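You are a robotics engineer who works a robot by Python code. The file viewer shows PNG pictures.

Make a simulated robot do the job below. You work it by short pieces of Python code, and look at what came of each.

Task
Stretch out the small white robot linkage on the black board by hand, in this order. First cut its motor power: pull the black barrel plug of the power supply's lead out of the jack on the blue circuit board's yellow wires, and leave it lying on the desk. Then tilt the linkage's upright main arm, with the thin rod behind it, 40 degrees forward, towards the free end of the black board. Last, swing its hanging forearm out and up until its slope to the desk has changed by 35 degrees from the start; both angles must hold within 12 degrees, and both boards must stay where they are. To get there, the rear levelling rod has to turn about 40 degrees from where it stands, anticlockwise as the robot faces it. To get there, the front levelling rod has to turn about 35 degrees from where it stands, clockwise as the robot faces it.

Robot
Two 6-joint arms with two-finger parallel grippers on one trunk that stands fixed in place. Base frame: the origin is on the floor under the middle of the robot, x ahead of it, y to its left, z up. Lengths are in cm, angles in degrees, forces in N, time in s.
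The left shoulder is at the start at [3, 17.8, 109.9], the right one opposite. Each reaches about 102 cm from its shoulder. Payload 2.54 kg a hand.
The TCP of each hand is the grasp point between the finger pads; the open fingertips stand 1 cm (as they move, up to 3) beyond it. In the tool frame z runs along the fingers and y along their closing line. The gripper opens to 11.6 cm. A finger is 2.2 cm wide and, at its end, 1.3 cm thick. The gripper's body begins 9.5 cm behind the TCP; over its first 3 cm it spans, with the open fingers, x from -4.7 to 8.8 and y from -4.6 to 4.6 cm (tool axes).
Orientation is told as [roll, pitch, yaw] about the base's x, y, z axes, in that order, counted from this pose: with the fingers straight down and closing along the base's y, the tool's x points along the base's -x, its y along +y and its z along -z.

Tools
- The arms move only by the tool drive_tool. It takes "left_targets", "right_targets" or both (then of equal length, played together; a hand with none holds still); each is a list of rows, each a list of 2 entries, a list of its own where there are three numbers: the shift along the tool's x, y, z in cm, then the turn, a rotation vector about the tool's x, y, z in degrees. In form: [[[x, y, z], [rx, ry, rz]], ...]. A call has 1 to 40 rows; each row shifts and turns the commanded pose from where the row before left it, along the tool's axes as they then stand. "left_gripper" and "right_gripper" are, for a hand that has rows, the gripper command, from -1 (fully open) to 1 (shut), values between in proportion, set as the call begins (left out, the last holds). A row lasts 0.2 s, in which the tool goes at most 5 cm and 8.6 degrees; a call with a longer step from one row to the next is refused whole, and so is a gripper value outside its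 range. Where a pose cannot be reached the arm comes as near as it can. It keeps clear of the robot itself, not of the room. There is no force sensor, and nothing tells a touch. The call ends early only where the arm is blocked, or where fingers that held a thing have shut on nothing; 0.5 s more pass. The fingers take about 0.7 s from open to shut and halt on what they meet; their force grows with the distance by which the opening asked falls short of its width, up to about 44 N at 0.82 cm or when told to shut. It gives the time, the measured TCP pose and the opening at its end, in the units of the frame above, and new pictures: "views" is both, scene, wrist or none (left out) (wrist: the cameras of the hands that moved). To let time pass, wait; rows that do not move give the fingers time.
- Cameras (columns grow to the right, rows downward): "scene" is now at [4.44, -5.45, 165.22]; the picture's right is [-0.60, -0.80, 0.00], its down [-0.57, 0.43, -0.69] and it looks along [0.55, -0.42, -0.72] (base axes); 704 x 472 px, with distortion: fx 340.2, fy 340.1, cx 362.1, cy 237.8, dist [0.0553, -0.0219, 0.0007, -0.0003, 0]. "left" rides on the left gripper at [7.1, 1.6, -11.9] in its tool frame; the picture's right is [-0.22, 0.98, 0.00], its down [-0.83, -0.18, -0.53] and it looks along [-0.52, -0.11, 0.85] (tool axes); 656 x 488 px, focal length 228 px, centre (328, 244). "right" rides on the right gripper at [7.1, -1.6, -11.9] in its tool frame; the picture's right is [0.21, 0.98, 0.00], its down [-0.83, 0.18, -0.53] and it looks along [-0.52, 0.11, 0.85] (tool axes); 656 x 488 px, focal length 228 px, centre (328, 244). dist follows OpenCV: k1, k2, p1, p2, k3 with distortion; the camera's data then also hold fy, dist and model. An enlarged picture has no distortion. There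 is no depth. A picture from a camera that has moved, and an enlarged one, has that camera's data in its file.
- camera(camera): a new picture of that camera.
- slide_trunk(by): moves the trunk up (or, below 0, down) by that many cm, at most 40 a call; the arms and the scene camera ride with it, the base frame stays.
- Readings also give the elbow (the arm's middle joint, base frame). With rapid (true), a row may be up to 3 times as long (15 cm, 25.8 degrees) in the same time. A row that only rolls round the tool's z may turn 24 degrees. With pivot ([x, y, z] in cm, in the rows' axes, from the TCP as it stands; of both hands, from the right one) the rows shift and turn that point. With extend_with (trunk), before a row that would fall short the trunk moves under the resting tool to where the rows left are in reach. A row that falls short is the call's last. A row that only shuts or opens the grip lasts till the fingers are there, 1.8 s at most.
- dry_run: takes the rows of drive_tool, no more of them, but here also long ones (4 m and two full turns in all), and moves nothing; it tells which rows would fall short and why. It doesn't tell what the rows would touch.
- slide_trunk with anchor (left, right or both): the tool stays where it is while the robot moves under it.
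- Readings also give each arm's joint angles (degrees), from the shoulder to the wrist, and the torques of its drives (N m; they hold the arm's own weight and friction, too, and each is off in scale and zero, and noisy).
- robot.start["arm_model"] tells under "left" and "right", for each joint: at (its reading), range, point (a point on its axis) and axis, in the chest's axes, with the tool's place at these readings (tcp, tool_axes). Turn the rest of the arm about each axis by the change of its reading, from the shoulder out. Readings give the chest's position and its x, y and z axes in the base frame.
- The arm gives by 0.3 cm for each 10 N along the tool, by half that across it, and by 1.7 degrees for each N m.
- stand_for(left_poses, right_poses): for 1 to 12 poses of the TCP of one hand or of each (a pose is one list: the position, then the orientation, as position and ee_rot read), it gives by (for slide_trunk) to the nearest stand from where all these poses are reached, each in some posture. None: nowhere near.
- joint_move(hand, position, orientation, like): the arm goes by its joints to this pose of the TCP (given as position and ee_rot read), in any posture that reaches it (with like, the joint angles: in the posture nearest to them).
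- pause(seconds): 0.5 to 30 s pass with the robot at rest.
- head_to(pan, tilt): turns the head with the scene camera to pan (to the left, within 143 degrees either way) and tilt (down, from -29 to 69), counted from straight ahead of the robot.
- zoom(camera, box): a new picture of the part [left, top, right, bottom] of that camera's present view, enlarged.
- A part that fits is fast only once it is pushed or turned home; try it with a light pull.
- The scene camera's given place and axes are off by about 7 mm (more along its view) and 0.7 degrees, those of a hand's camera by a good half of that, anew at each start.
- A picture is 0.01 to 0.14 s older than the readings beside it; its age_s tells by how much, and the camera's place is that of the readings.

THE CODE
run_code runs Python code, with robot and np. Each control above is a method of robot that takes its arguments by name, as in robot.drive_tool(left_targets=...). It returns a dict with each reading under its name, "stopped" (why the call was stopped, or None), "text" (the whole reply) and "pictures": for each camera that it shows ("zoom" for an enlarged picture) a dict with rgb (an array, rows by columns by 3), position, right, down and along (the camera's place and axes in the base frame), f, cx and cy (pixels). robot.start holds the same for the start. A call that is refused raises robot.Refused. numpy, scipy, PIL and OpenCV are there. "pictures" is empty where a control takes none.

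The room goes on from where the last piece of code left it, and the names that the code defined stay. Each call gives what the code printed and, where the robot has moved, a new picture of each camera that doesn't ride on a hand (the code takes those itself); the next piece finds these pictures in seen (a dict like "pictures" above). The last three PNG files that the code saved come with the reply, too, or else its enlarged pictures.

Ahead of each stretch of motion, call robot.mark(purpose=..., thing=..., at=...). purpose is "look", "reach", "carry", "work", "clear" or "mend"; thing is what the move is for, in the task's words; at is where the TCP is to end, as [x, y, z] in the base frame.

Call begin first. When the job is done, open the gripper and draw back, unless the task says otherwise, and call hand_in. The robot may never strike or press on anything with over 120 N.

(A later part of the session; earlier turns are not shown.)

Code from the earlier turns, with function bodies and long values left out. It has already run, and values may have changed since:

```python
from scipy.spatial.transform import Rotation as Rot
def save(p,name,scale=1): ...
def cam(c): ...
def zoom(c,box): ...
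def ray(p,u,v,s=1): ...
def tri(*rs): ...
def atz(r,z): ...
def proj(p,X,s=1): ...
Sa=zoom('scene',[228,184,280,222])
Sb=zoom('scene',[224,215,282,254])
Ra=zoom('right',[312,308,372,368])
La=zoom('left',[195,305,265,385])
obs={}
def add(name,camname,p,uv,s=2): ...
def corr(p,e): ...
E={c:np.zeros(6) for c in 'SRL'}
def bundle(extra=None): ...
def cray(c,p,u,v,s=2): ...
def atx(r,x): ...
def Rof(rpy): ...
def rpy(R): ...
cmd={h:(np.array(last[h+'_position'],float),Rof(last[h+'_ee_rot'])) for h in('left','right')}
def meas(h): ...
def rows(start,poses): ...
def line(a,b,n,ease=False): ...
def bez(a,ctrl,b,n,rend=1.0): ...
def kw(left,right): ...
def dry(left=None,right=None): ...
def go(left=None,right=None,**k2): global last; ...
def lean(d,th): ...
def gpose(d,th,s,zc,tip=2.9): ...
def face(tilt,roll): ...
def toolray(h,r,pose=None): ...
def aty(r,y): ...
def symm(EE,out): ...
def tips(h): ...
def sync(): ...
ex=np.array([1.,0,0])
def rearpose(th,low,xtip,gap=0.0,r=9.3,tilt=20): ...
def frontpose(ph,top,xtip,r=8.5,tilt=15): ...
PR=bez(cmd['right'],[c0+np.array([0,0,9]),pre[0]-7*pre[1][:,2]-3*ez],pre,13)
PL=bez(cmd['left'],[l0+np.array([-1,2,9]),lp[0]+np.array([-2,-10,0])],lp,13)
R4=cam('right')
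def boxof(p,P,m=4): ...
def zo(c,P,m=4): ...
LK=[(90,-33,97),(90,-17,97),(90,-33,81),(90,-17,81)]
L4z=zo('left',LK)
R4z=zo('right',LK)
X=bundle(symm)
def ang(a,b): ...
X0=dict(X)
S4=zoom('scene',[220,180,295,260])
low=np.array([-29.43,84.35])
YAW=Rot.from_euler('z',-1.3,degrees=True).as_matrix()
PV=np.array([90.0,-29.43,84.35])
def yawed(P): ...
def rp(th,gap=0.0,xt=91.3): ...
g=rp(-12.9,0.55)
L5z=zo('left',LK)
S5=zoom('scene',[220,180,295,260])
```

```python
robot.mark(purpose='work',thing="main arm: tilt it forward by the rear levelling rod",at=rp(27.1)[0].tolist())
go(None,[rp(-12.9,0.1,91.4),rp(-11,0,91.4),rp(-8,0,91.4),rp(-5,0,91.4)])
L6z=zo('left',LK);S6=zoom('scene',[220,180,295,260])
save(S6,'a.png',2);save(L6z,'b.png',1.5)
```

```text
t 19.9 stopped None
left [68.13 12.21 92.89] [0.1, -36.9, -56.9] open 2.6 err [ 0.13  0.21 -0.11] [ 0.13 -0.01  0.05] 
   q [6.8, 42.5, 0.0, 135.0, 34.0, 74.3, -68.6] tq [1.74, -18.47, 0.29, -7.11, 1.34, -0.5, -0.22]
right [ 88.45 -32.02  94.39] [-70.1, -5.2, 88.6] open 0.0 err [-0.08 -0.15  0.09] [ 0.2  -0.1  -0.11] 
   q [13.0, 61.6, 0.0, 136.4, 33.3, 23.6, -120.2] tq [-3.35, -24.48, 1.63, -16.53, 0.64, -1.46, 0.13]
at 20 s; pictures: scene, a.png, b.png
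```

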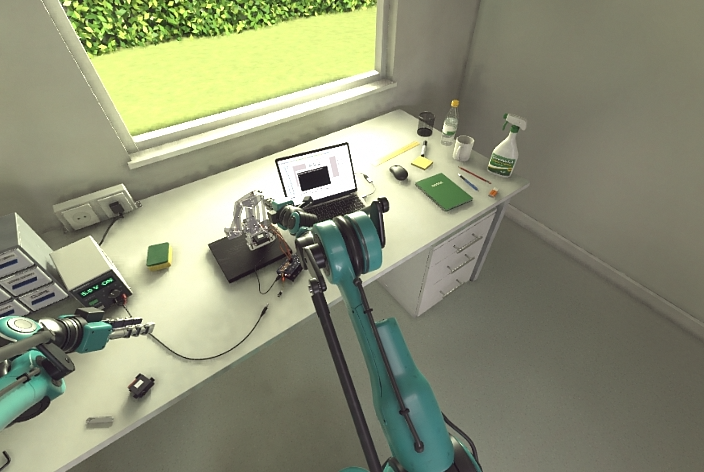

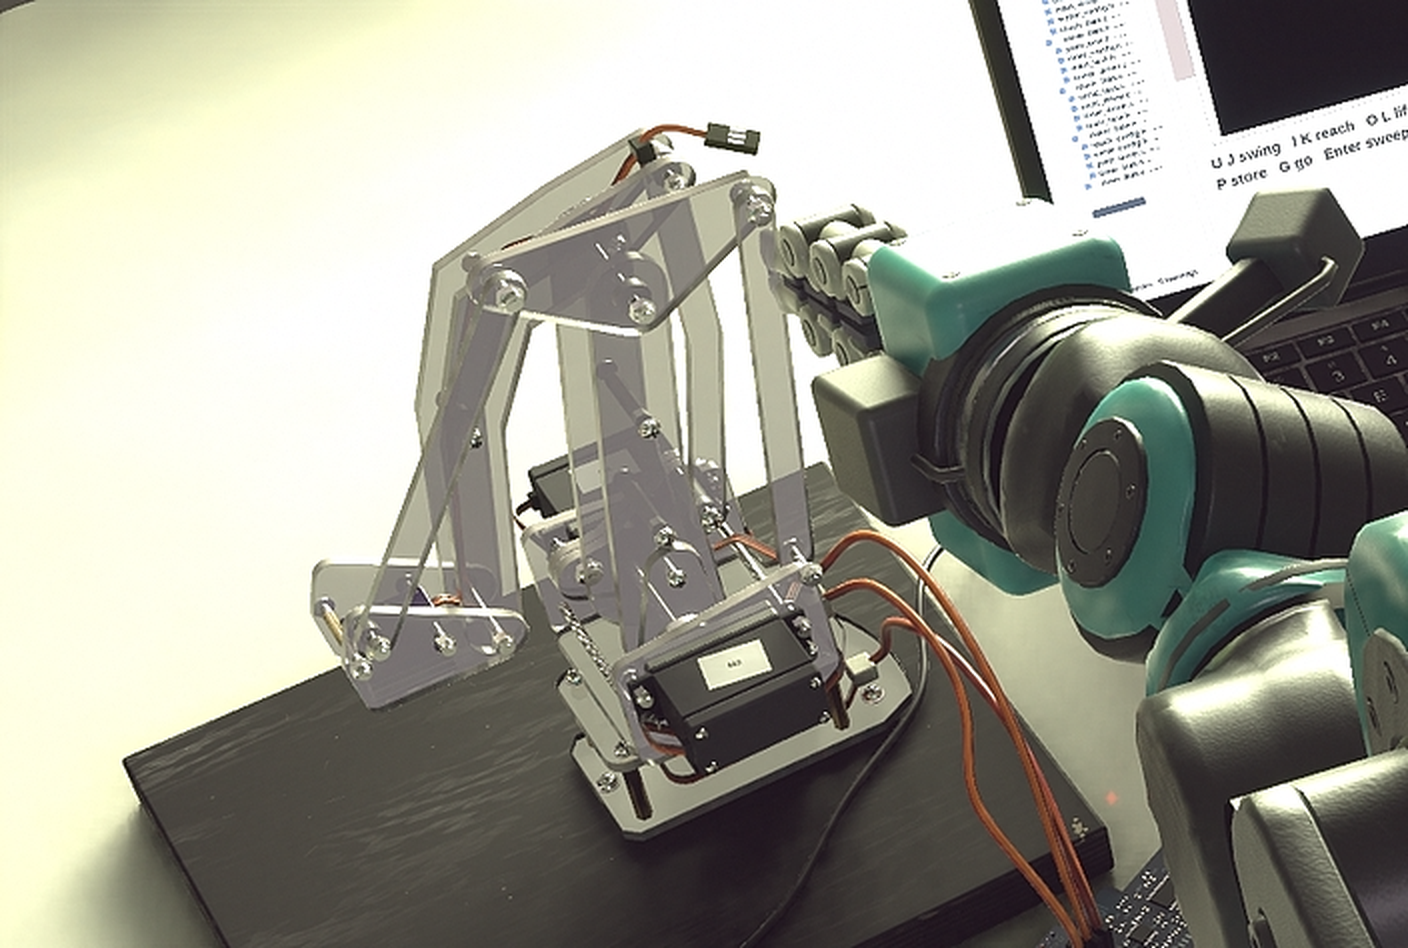

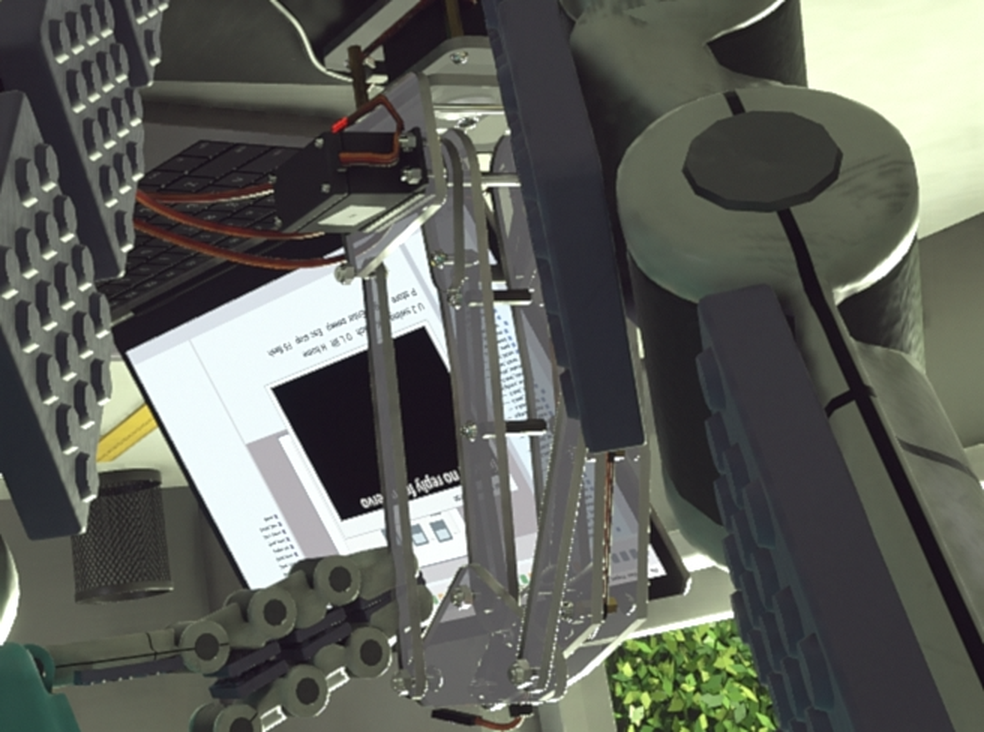

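```python
nx=YAW@ex
def onplane(r,k):
    o,d=r;return o+d*((X0[k]-o)@nx)/(d@nx)
def state(S,uvs,c='S',s=2):
    P={k:onplane(cray(c,S,*uv,s),k) for k,uv in uvs.items()}
    for k in P: print('  ',k,P[k])
    return P
A=state(S5,{'rrod_low':(813,573),'rrod_top':(812,199),'frod_top':(565,283),'frod_low':(431,630)})
B=state(S6,{'rrod_low':(813,573),'rrod_top':(760,209),'frod_top':(511,295),'frod_low':(379,643)})
for P in(A,B): print(ang(P['rrod_low'],P['rrod_top']),ang(P['frod_top'],P['frod_low']))
done=ang(B['rrod_low'],B['rrod_top'])[0]-ang(A['rrod_low'],A['rrod_top'])[0]
end=-5+(40-done)-0.3;print(done,end)
if 26<end<30:
    robot.mark(purpose='work',thing="main arm: tilt it forward by the rear levelling rod",at=rp(end)[0].tolist())
    ts=np.array([.07,.18,.3,.42,.54,.66,.77,.87,.95,1])
    go(None,[rp(-5+(end+5)*t,0,91.4) for t in ts])
    LK2=[(90,-31,97),(90,-8,97),(90,-31,81),(90,-8,81)]
    L7z=zo('left',LK2);S7=zoom('scene',[195,185,280,265]);R7=cam('right')
    save(S7,'a.png',2);save(L7z,'b.png',2);save(R7,'c.png',2)
```

```text
rrod_low [ 88.8  -29.46  84.36]
   rrod_top [ 89.42 -32.24  96.44]
   frod_top [ 89.61 -25.33  96.86]
   frod_low [ 90.32 -19.26  86.97]
   rrod_low [ 88.8  -29.48  84.35]
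   rrod_top [ 89.45 -30.83  96.77]
   frod_top [ 89.65 -23.94  97.13]
   frod_low [ 90.35 -17.89  87.27]
(np.float64(-12.98701973618421), np.float64(12.39807631271957)) (np.float64(31.530221538768558), np.float64(11.600914318510412))
(np.float64(-6.191242603615302), np.float64(12.491199497971815)) (np.float64(31.509844750556855), np.float64(11.568840922406338))
6.795777132568909 27.90422286743109
t 22.4 stopped None
left [68.13 12.25 92.89] [0.1, -36.9, -56.9] open 2.6 err [ 0.13  0.25 -0.11] [ 0.13 -0.01  0.05] 
   q [6.8, 42.5, 0.0, 135.0, 34.0, 74.2, -68.6] tq [1.76, -20.03, 0.09, -6.58, 1.38, -0.53, -0.26]
right [ 88.52 -26.05  94.02] [-70.0, 27.7, 88.7] open 0.0 err [-0.14  0.02 -0.03] [ 0.2 -0.   0. ] 
   q [3.6, 61.7, 0.0, 139.5, -22.0, 18.8, -96.0] tq [-1.67, -23.11, 1.17, -16.01, -0.26, -1.69, 0.15]
at 22 s; pictures: scene, a.png, b.png, c.png
```

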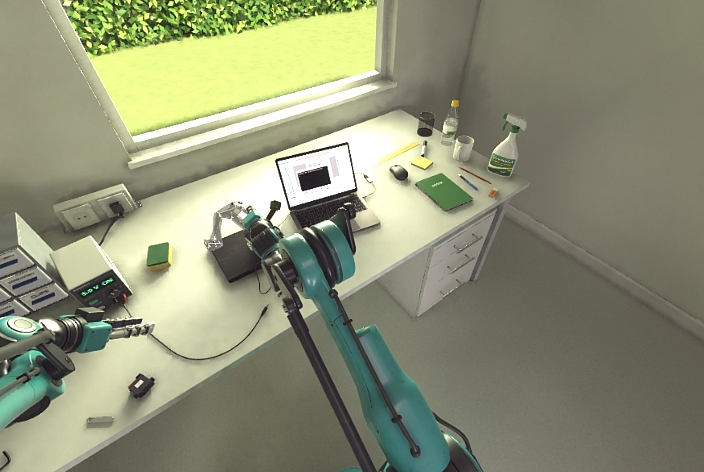

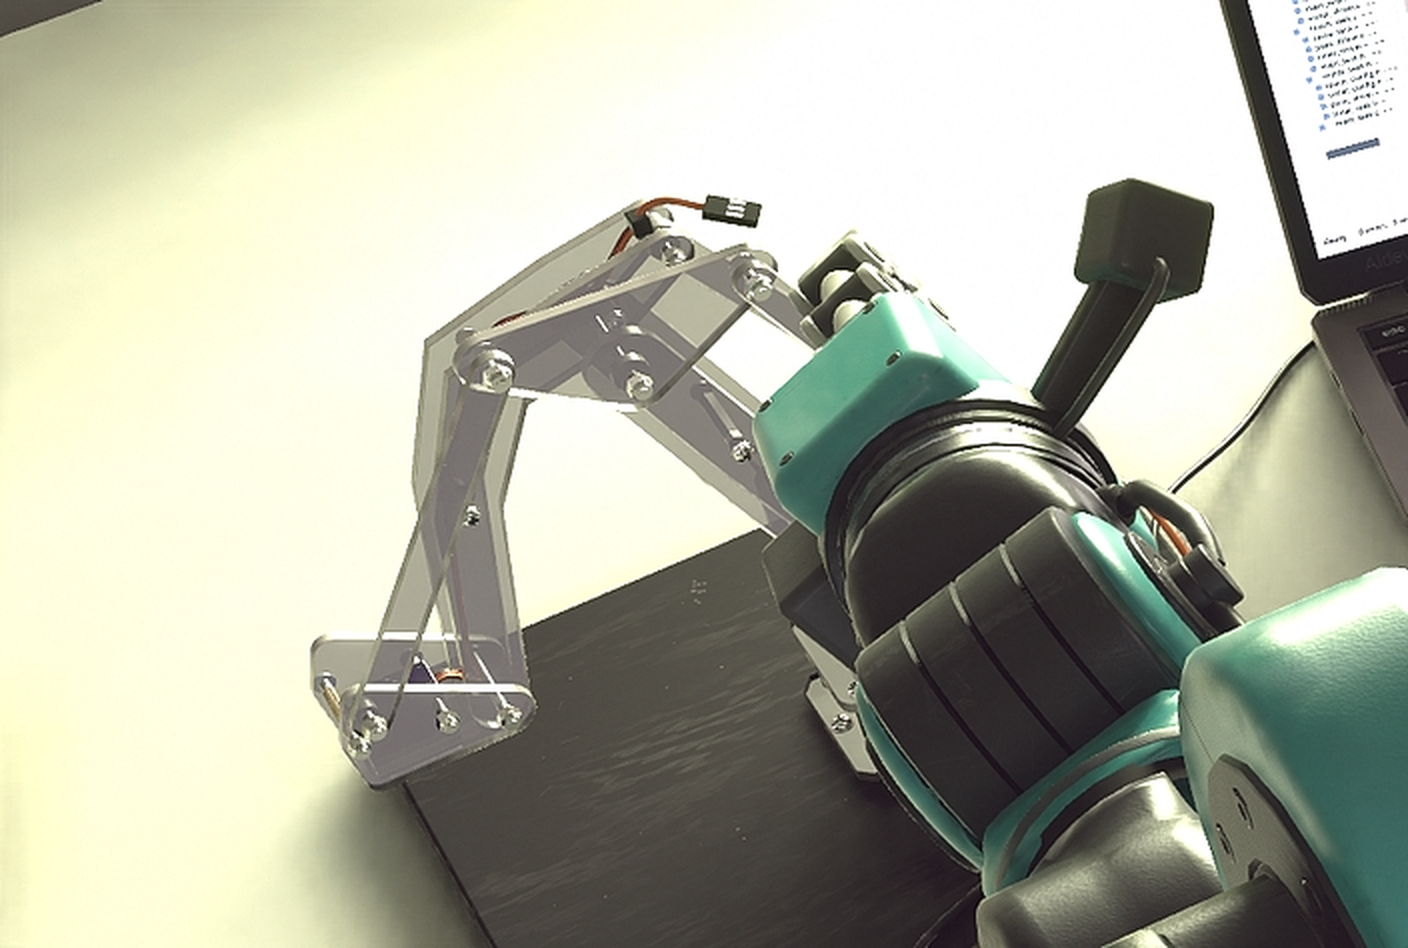

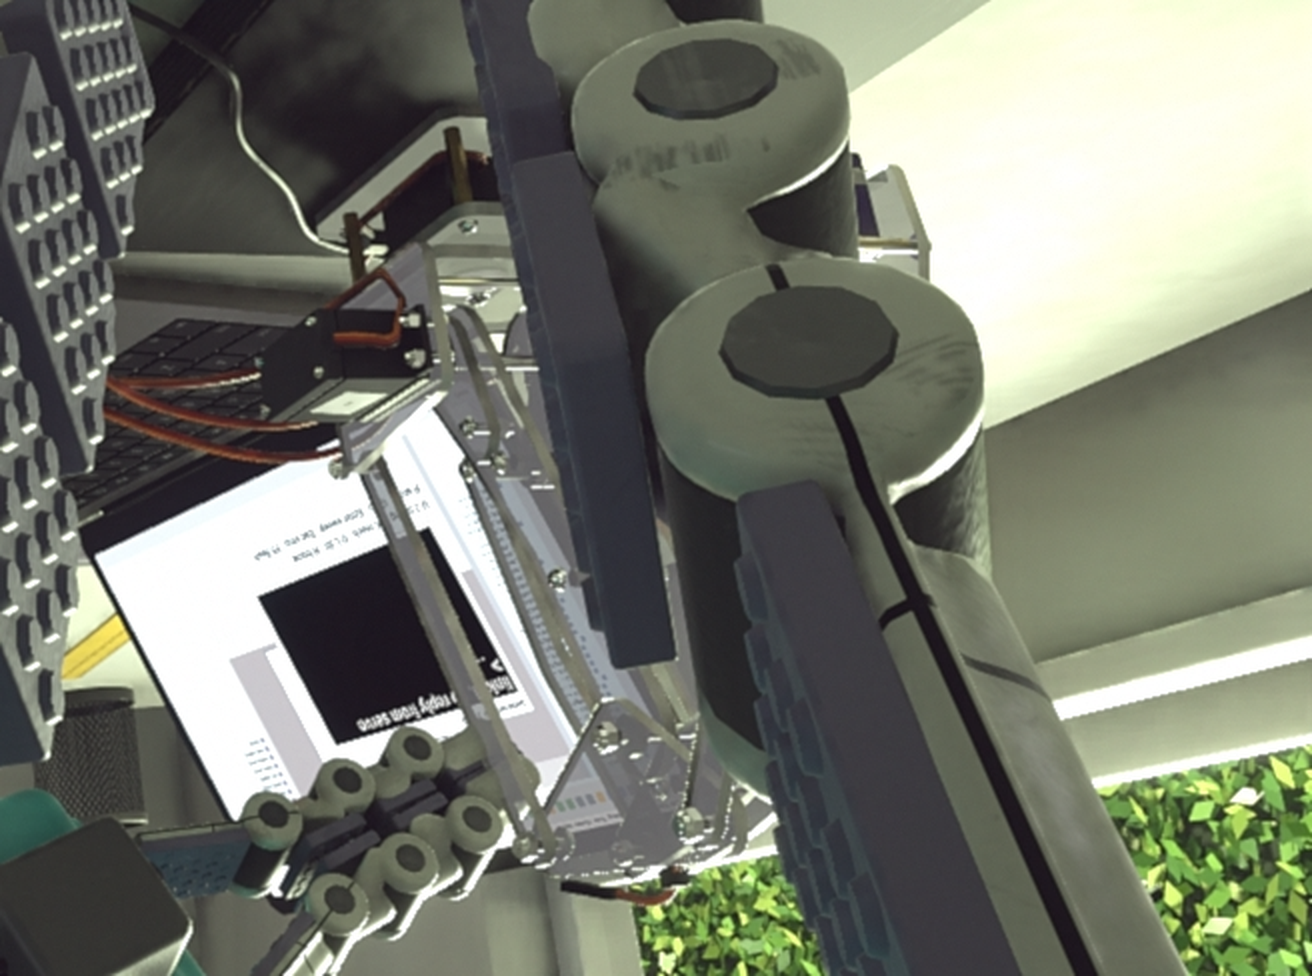

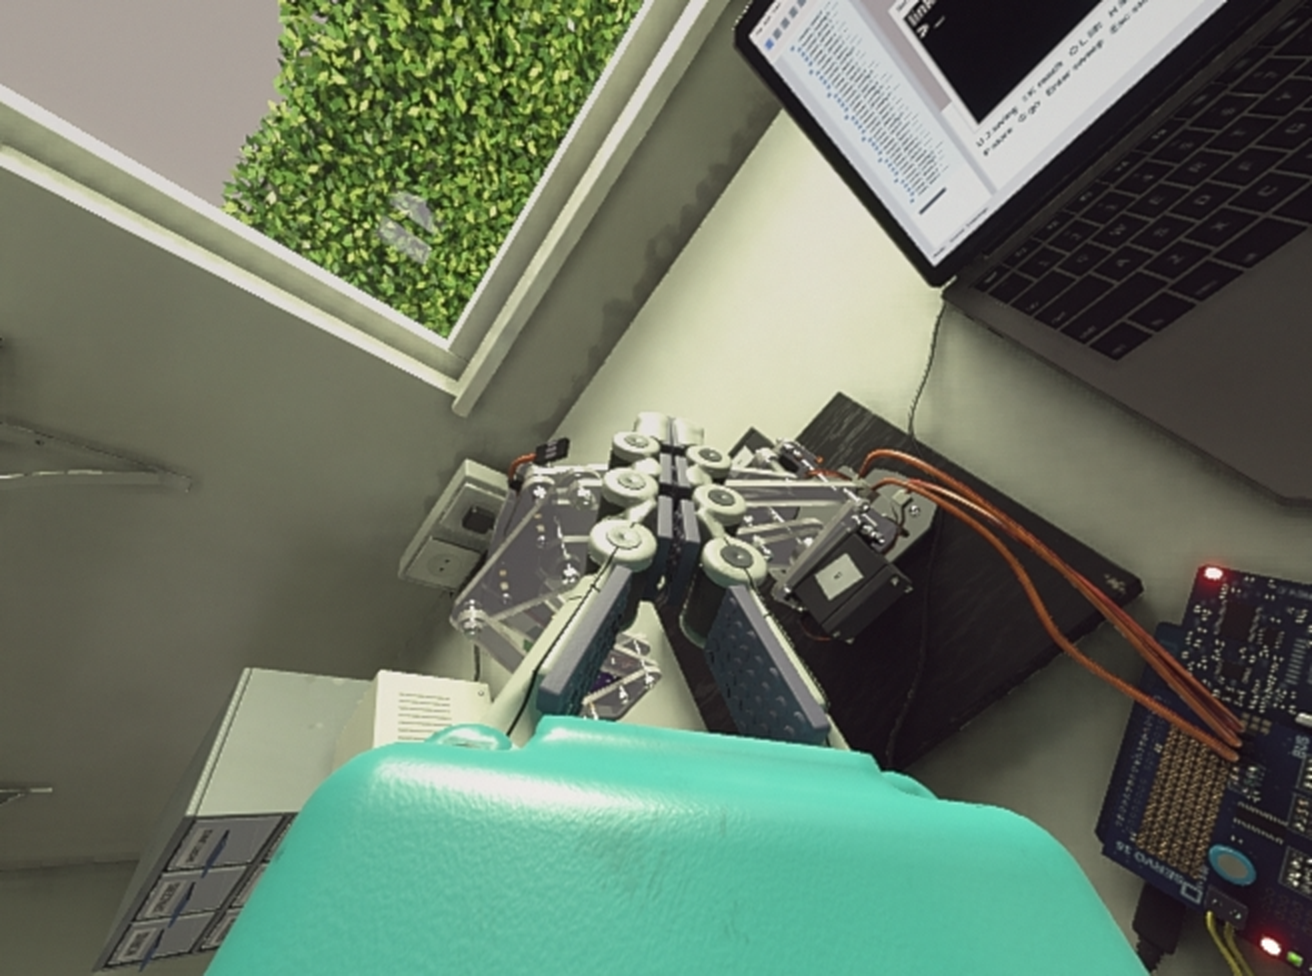

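```python
C=state(S7,{'rrod_top':(761,287),'frod_top':(499,377),'frod_low':(375,725),'elbow':(640,388),'wrist_piv':(511,715),'fore_mid':(472,516)})
print(ang(X0['rrod_low'],C['rrod_top']),ang(C['frod_top'],C['frod_low']))
print(tri(cray('S',S7,761,287),cray('L',L7z,523,848),cray('R',R7,541,492)))
print(tri(cray('S',S7,499,377),cray('L',L7z,689,822),cray('R',R7,470,620)))
print(tri(cray('S',S7,640,388),cray('L',L7z,603,736),cray('R',R7,570,574)))
# front rod's x from its edges in the start pictures (planes through edge lines)
def plane(c,p,a_,b_):
    o,d1=cray(c,p,*a_);_,d2=cray(c,p,*b_);n=np.cross(d1,d2);n/=np.linalg.norm(n);return n,n@o
def at_z(pls,z):
    A_=np.array([n[:2] for n,_ in pls]);b_=np.array([k-n[2]*z for n,k in pls]);s_=np.linalg.lstsq(A_,b_,rcond=None)[0];return s_,A_@s_-b_
pls=[plane('R',R4z,(270,622),(610,677)),plane('R',Ra,(925,745),(822,948)),plane('L',La,(800,460),(480,795)),plane('S',Sb,(268,350),(398,30)),plane('L',L4z,(724,560),(676,840))]
for z in(88,91,94): print(z,at_z(pls,z))
pls=[plane('R',R4z,(340,252),(900,260)),plane('R',Ra,(395,520),(305,880)),plane('S',Sa,(995,400),(988,850)),plane('L',L4z,(496,420),(513,850))]
for z in(86,94): print('rear',z,at_z(pls,z))
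S7b=zoom('scene',[198,208,240,254]);save(S7b,'a.png',2)
```

```text
rrod_top [ 89.61 -23.9   95.4 ]
   frod_top [ 89.8  -16.99  95.82]
   frod_low [ 90.51 -10.92  85.96]
   elbow [ 90.12 -20.23  93.41]
   wrist_piv [ 91.18 -14.25  83.6 ]
   fore_mid [ 91.73 -15.35  90.26]
(np.float64(26.52174047200068), np.float64(12.397051830370737)) (np.float64(31.575371784841344), np.float64(11.580613005509658))
(array([ 89.55, -23.63,  95.96]), array([0.44, 0.53, 0.89]))
(array([ 90.05, -17.06,  95.76]), array([0.11, 0.1 , 0.2 ]))
(array([ 90.3 , -20.31,  93.33]), array([0.07, 0.04, 0.09]))
88 (array([ 90.67, -19.99]), array([-0.05, -0.08, -0.03,  0.06,  0.03]))
91 (array([ 90.44, -21.8 ]), array([-0.01, -0.01,  0.  , -0.01,  0.01]))
94 (array([ 90.21, -23.61]), array([ 0.03,  0.06,  0.04, -0.08, -0.  ]))
rear 86 (array([ 89.87, -29.85]), array([-0.06, -0.06,  0.02,  0.04]))
rear 94 (array([ 89.78, -31.62]), array([-0.01,  0.  ,  0.01,  0.01]))
at 22 s; pictures: a.png
```

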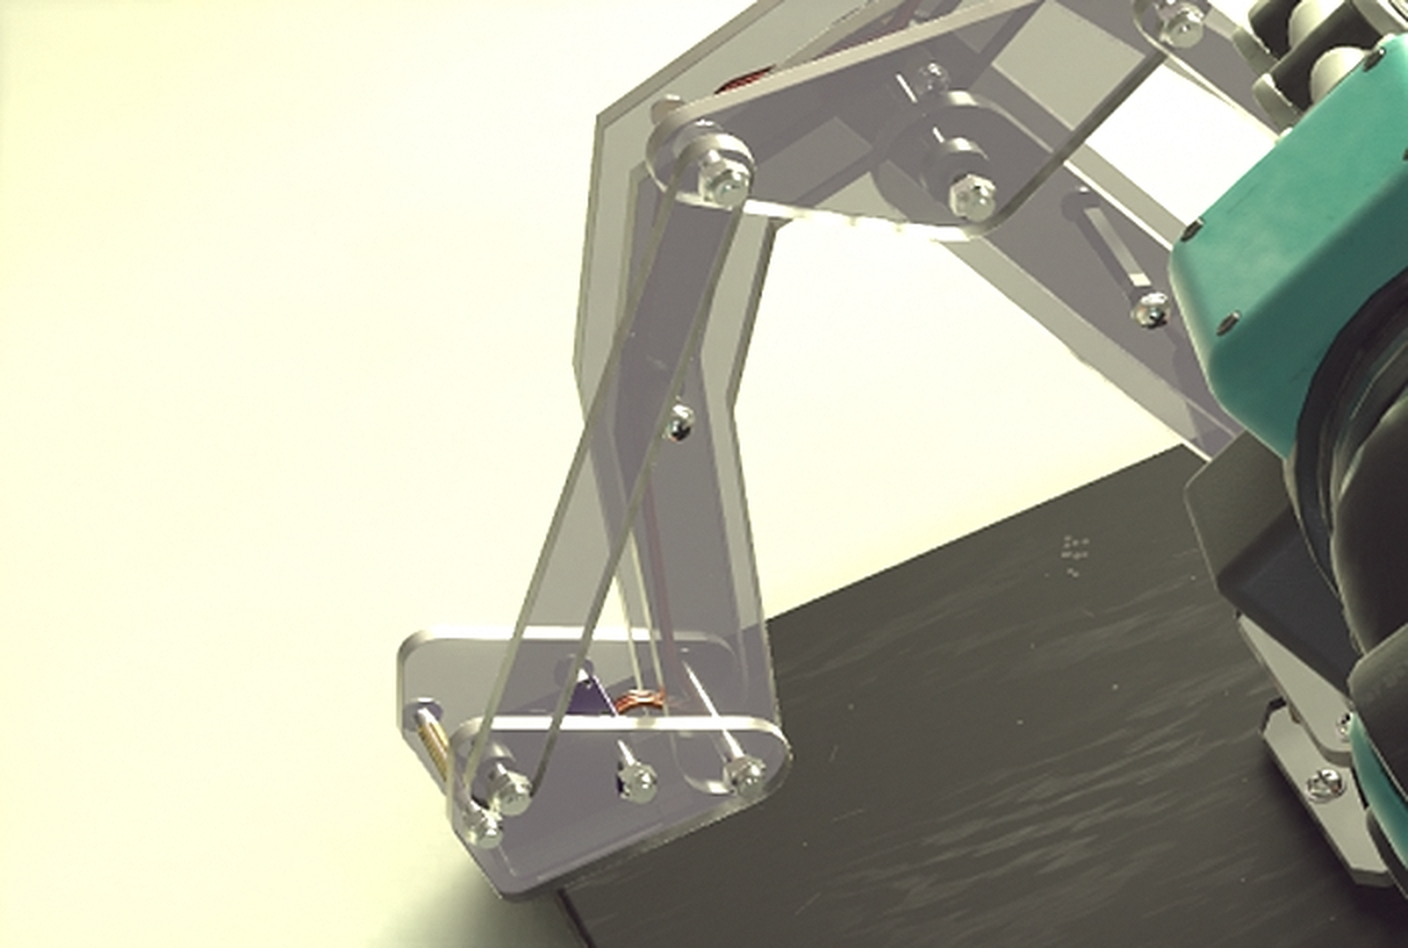

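```python
print([atx(cray('S',S7b,*uv),90.9) for uv in((543,590),(604,618))])
e1,e2=[atx(cray('S',S7b,*uv),90.9) for uv in((543,590),(604,618))];t=np.radians(31.6);nn=np.array([0,np.cos(t),np.sin(t)])
print('edges',(e1-C['frod_top'])@nn,(e2-C['frod_top'])@nn)
top=np.array([-17.02,95.78]);PV2=np.array([91.5,-12.56,88.5])
def fp(ph,xt=91.6):
    P=frontpose(ph,top,xt,r=8.6);return PV2+YAW@(P[0]-PV2),YAW@P[1]
g=fp(31.6);pre=(g[0]-2.4*g[1][:,2],g[1])
c0,R0_=cmd['right']
PR=bez(cmd['right'],[c0-8*R0_[:,2]+1.0*R0_[:,0],pre[0]-4*pre[1][:,2]],pre,11)
for p,R in PR: print(p+3*R[:,2],'max x',max((p+R@np.array([a_,b_,3]))[0] for a_ in(-1.1,1.1) for b_ in(-2.6,2.6)))
dry(None,PR+[g]+[fp(p) for p in np.linspace(31.6,66.6,10)[1:]])
```

```text
[array([ 90.9 , -12.55,  89.02]), array([ 90.9 , -13.19,  88.01])]
edges 0.21352847191263333 -0.8584536551655325
[ 89.66 -26.13  93.75] max x 90.52487880590331
[ 88.26 -25.17  93.96] max x 89.09415816925507
[ 87.24 -23.86  93.84] max x 88.03646435116879
[ 86.56 -22.29  93.45] max x 87.32336437139956
[ 86.22 -20.57  92.87] max x 86.92645587864439
[ 86.16 -18.79  92.16] max x 86.81736683406966
[ 86.37 -17.07  91.39] max x 86.96775508968149
[ 86.81 -15.51  90.61] max x 87.34930786300102
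[ 87.46 -14.21  89.91] max x 87.93374110986748
[ 88.29 -13.26  89.35] max x 88.69279879754478
[ 89.28 -12.79  88.98] max x 89.59825208065291
right_targets 21 max step 2.4 cm 3.9 deg
every row is in reach
at 22 s; pictures: scene
```

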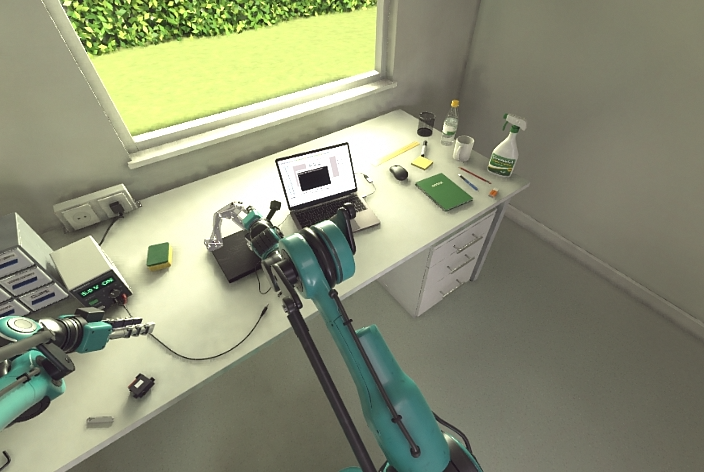

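```python
PR=bez(cmd['right'],[c0-8.5*R0_[:,2]+2.8*R0_[:,0],pre[0]-4*pre[1][:,2]],pre,11)
for p,R in PR[:4]: print('fwd',-(p+3*R[:,2]-c0)@R0_[:,0],'max x',max((p+R@np.array([a_,b_,3]))[0] for a_ in(-1.1,1.1) for b_ in(-2.6,2.6)))
robot.mark(purpose='reach',thing="front levelling rod of the forearm",at=g[0].tolist())
go([cmd['left']]*len(PR),PR,right_gripper=0.55,left_gripper=-1)
FK=[(90,-19,97),(90,-9,84),(94,-9,84),(90,-16,83)]
L8z=zo('left',FK);R8z=zo('right',FK);S8=zoom('scene',[195,195,255,260])
save(S8,'a.png',2);save(L8z,'b.png',2);save(R8z,'c.png',2)
```

```text
fwd -0.29236819572177347 max x 90.41128028462299
fwd 0.17222844351771474 max x 88.91012856478096
fwd 1.2465528520181128 max x 87.8183551903106
fwd 2.7833559722829952 max x 87.10071126969017
t 26.0 stopped None
left [68.06 12.27 92.92] [-0.1, -37.0, -56.8] open 11.6 err [ 0.06  0.27 -0.08] [-0.04  0.07  0.03] 
   q [6.8, 42.6, 0.0, 134.9, 34.0, 74.4, -68.5] tq [1.02, -19.92, -0.42, -6.93, 1.2, -0.48, -0.24]
right [ 86.31 -13.16  89.81] [-67.3, 55.3, 115.8] open 2.61 err [-0.06 -0.03  0.16] [ 0.08 -0.04  0.11] 
   q [-1.8, 67.2, 0.0, 149.4, 20.9, 13.4, -168.9] tq [-0.06, -23.17, 1.08, -13.81, 0.33, -1.64, 0.1]
at 26 s; pictures: scene, a.png, b.png, c.png
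```

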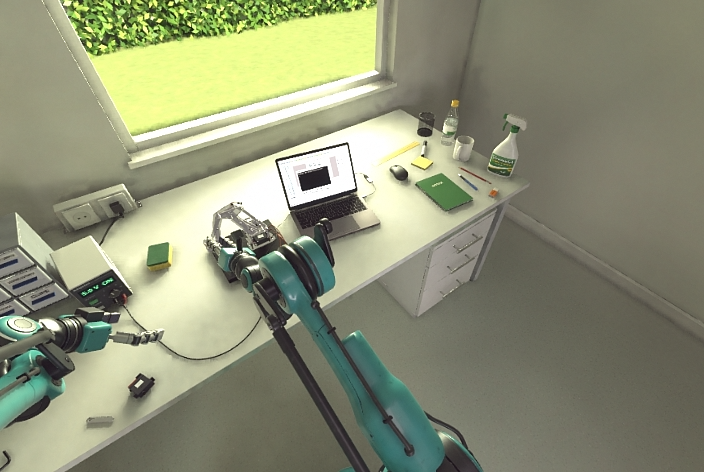

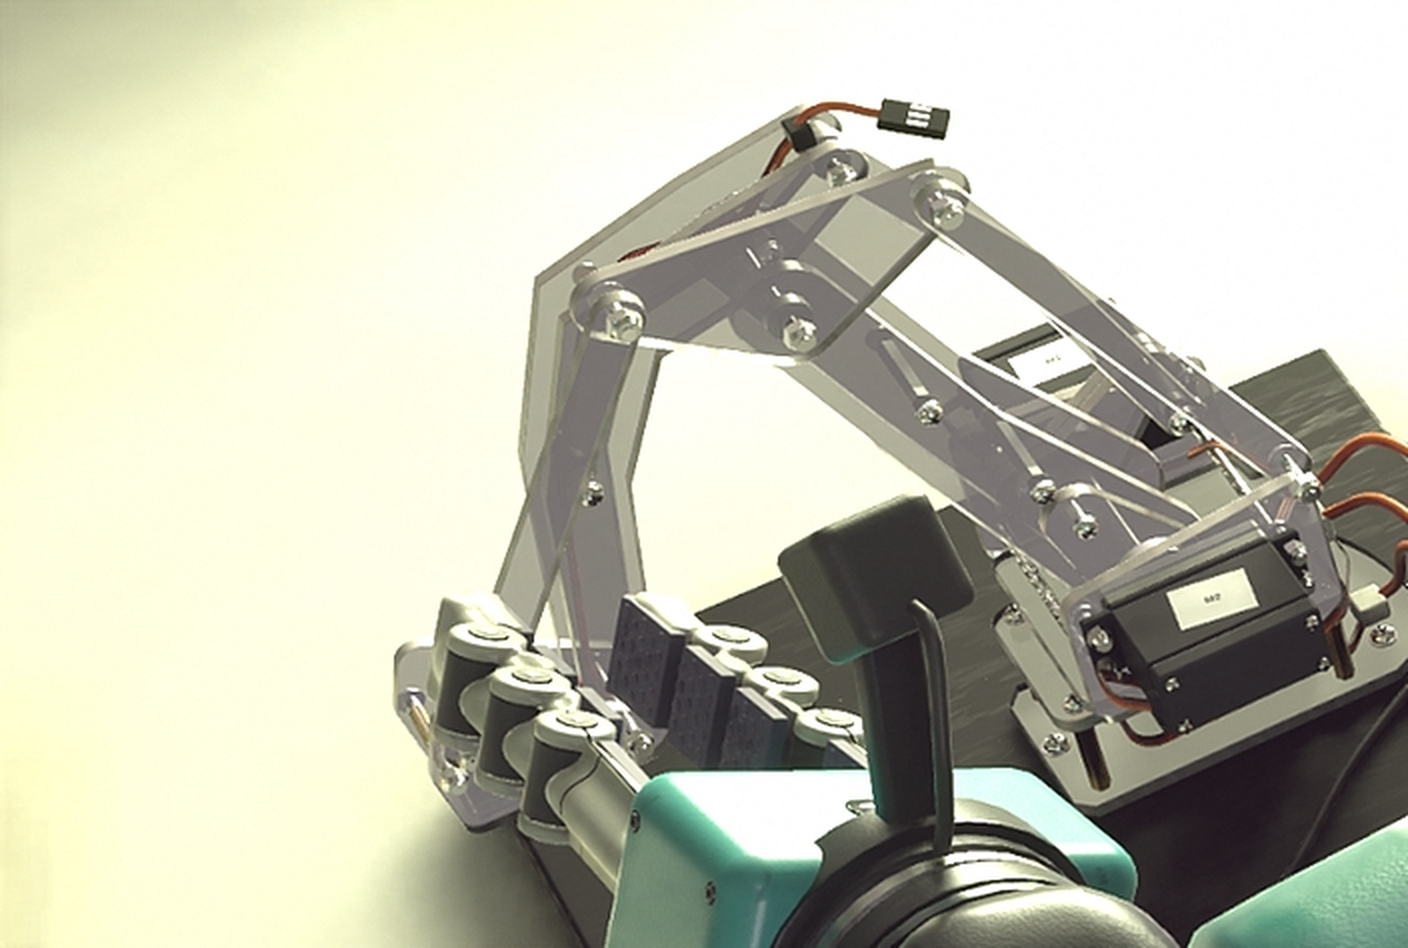

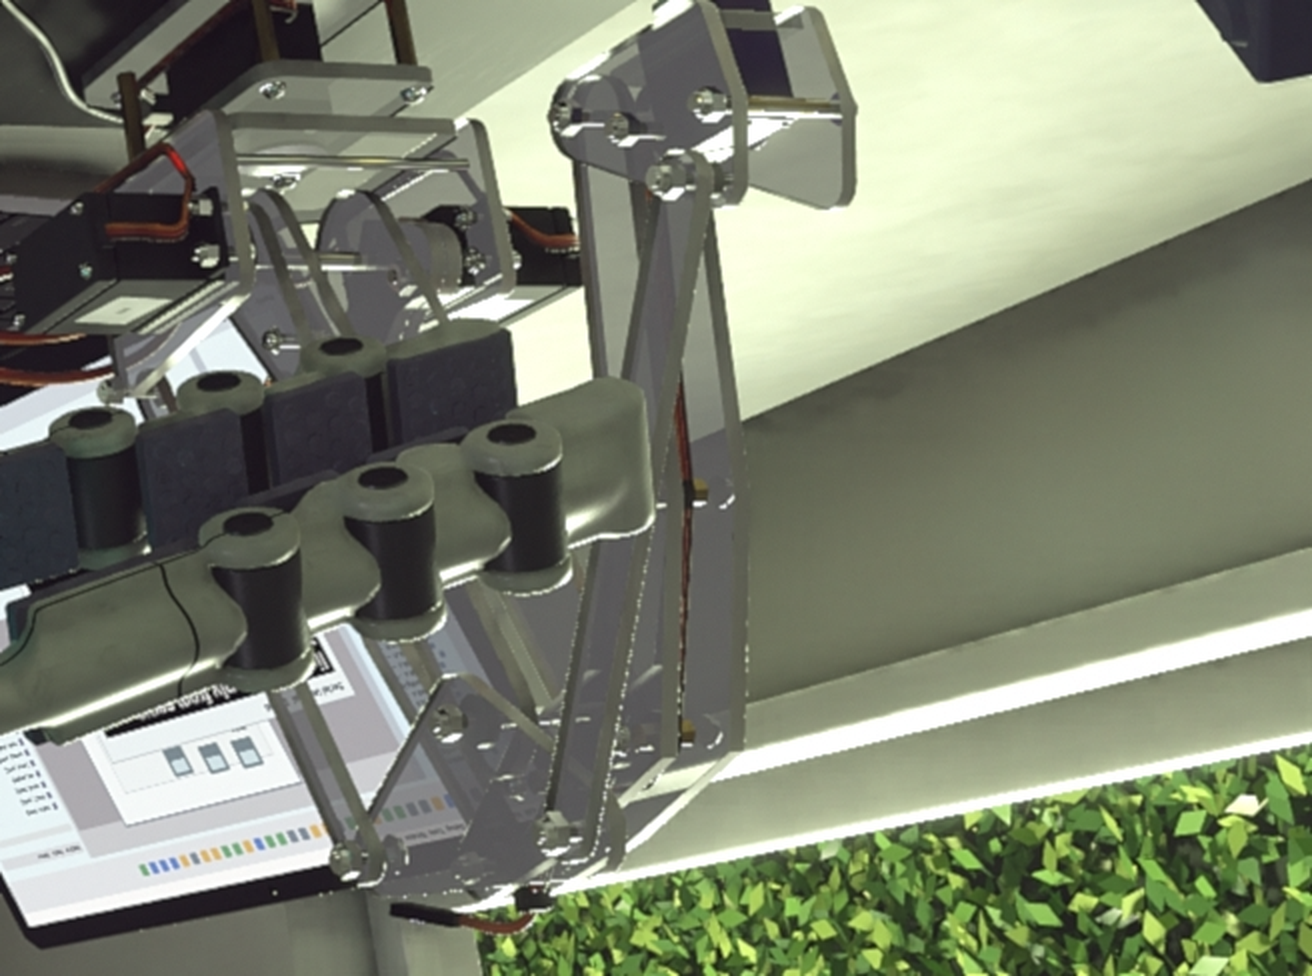

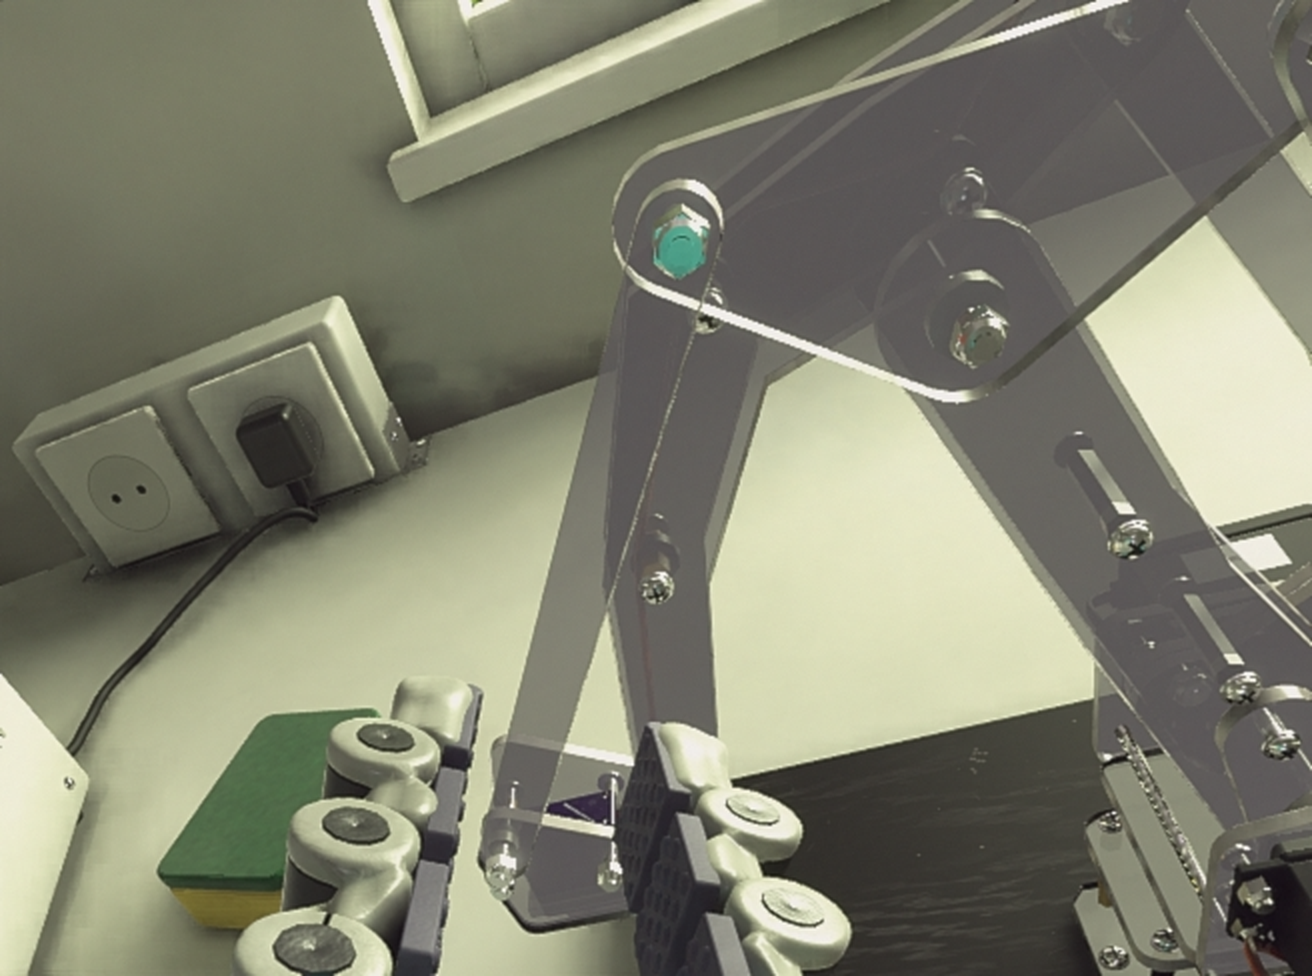

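```python
T={}
for k,(r_,l_,s_) in {'frod_top':((680,250),(546,830),(626,323)),'elbow':((983,345),(441,722),(799,334)),'frod_low':((502,866),(657,179),None),'wrist_mid':((609,878),(617,126),None),'horn':((1281,743),(271,341),(1086,526)),'fore_mid':((656,588),None,(592,494)),'st_far':((1107,821),(415,93),(1013,616)),'st_near':((1163,940),(272,90),(1072,704))}.items():
    rs=[cray('R',R8z,*r_)]+([cray('L',L8z,*l_)] if l_ else [])+([cray('S',S8,*s_)] if s_ else [])
    T[k]=tri(*rs[:2])[0];print(k,tri(*rs),tri(*rs[:2]))
print(ang(T['frod_top'],T['frod_low']))
front=[plane('R',R8z,(612,320),(511,720)),plane('L',L8z,(688,260),(596,750))]
rear=[plane('R',R8z,(688,350),(566,745)),plane('L',L8z,(642,280),(557,760))]
for z in(87.5,88.5,89.5,94): print(z,at_z(front,z)[0],at_z(rear,z)[0])
p,R=meas('right')
print('pad corners in left view',[proj(corr(L8z,E['L']),p+R@np.array([a_,1.33,2.97]),2) for a_ in(-1.1,1.1)])
print('bracket front near edge',tri(cray('R',R8z,520,930),cray('L',L8z,700,3)))
```

```text
frod_top (array([ 89.89, -16.8 ,  95.57]), array([0.06, 0.07, 0.09])) (array([ 89.8 , -16.75,  95.55]), array([0.02, 0.02]))
elbow (array([ 90.25, -20.1 ,  93.18]), array([0.08, 0.04, 0.11])) (array([ 90.18, -20.09,  93.16]), array([0.03, 0.03]))
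frod_low (array([ 90.45, -10.71,  85.76]), array([0.1, 0.1])) (array([ 90.45, -10.71,  85.76]), array([0.1, 0.1]))
wrist_mid (array([ 91.18, -12.42,  84.11]), array([0.04, 0.04])) (array([ 91.18, -12.42,  84.11]), array([0.04, 0.04]))
horn (array([ 90.58, -24.68,  84.44]), array([0.03, 0.01, 0.02])) (array([ 90.55, -24.64,  84.46]), array([0., 0.]))
fore_mid (array([ 91.68, -15.12,  90.23]), array([0.04, 0.04])) (array([ 91.68, -15.12,  90.23]), array([0.04, 0.04]))
st_far (array([ 94.39, -23.23,  79.18]), array([0.06, 0.04, 0.07])) (array([ 94.35, -23.16,  79.23]), array([0.02, 0.02]))
st_near (array([ 90.71, -23.13,  79.26]), array([0.04, 0.02, 0.04])) (array([ 90.68, -23.09,  79.28]), array([0.02, 0.02]))
(np.float64(31.65137793073208), np.float64(11.504922424897751))
87.5 [ 90.73 -11.12] [ 90.67 -12.38]
88.5 [ 90.65 -11.74] [ 90.61 -13.  ]
89.5 [ 90.57 -12.36] [ 90.54 -13.61]
94 [ 90.22 -15.14] [ 90.24 -16.38]
pad corners in left view [array([518.43, 331.97]), array([529.54, 450.12])]
bracket front near edge (array([91.5 , -9.91, 82.78]), array([0.04, 0.04]))
at 26 s; pictures: none, as the robot has not moved
```

```python
top=np.array([-16.74,95.57]);g=fp(31.65,91.45)
robot.mark(purpose='reach',thing="front levelling rod of the forearm",at=g[0].tolist())
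go(None,line(cmd['right'],g,3,True))
p,R=meas('right');print('tip',p+3*R[:,2])
if np.linalg.norm(p-g[0])<0.35:
    go(None,[g],right_gripper=0.885)
p,R=meas('right');print('tip',p+3*R[:,2])
L9z=zo('left',FK);R9z=zo('right',FK);S9=zoom('scene',[195,195,255,260])
save(S9,'a.png',2);save(L9z,'b.png',2);save(R9z,'c.png',2)
```

```text
t 27.1 stopped None
left [68.12 12.17 92.87] [-0.1, -37.0, -56.8] open 11.6 err [ 0.12  0.17 -0.13] [-0.04  0.07  0.03] 
   q [6.7, 42.6, 0.0, 135.0, 34.0, 74.4, -68.4] tq [2.15, -20.11, 0.16, -6.66, 1.34, -0.45, -0.26]
right [ 88.38 -12.71  88.88] [-67.4, 55.3, 115.8] open 2.61 err [-0.17 -0.14 -0.03] [ 0.05 -0.09  0.19] 
   q [-2.2, 70.2, 0.0, 146.3, 19.5, 13.3, -167.4] tq [-1.06, -23.52, 1.49, -14.82, 0.12, -1.78, 0.18]
tip [ 91.29 -12.36  88.22]
t 27.8 stopped None
left [68.11 12.2  92.88] [-0.1, -37.0, -56.8] open 11.6 err [ 0.11  0.2  -0.12] [-0.04  0.07  0.03] 
   q [6.7, 42.6, 0.0, 135.0, 34.0, 74.4, -68.4] tq [1.32, -19.79, -0.47, -6.45, 1.36, -0.58, -0.29]
right [ 88.42 -12.73  88.91] [-67.2, 55.4, 116.0] open 1.06 err [-0.13 -0.16 -0.  ] [-0.08 -0.03  0.23] 
   q [-2.2, 70.2, 0.0, 146.2, 19.4, 13.3, -167.5] tq [0.7, -23.94, 1.02, -13.97, 0.19, -1.65, 0.18]
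tip [ 91.33 -12.38  88.25]
at 28 s; pictures: scene, a.png, b.png, c.png
```

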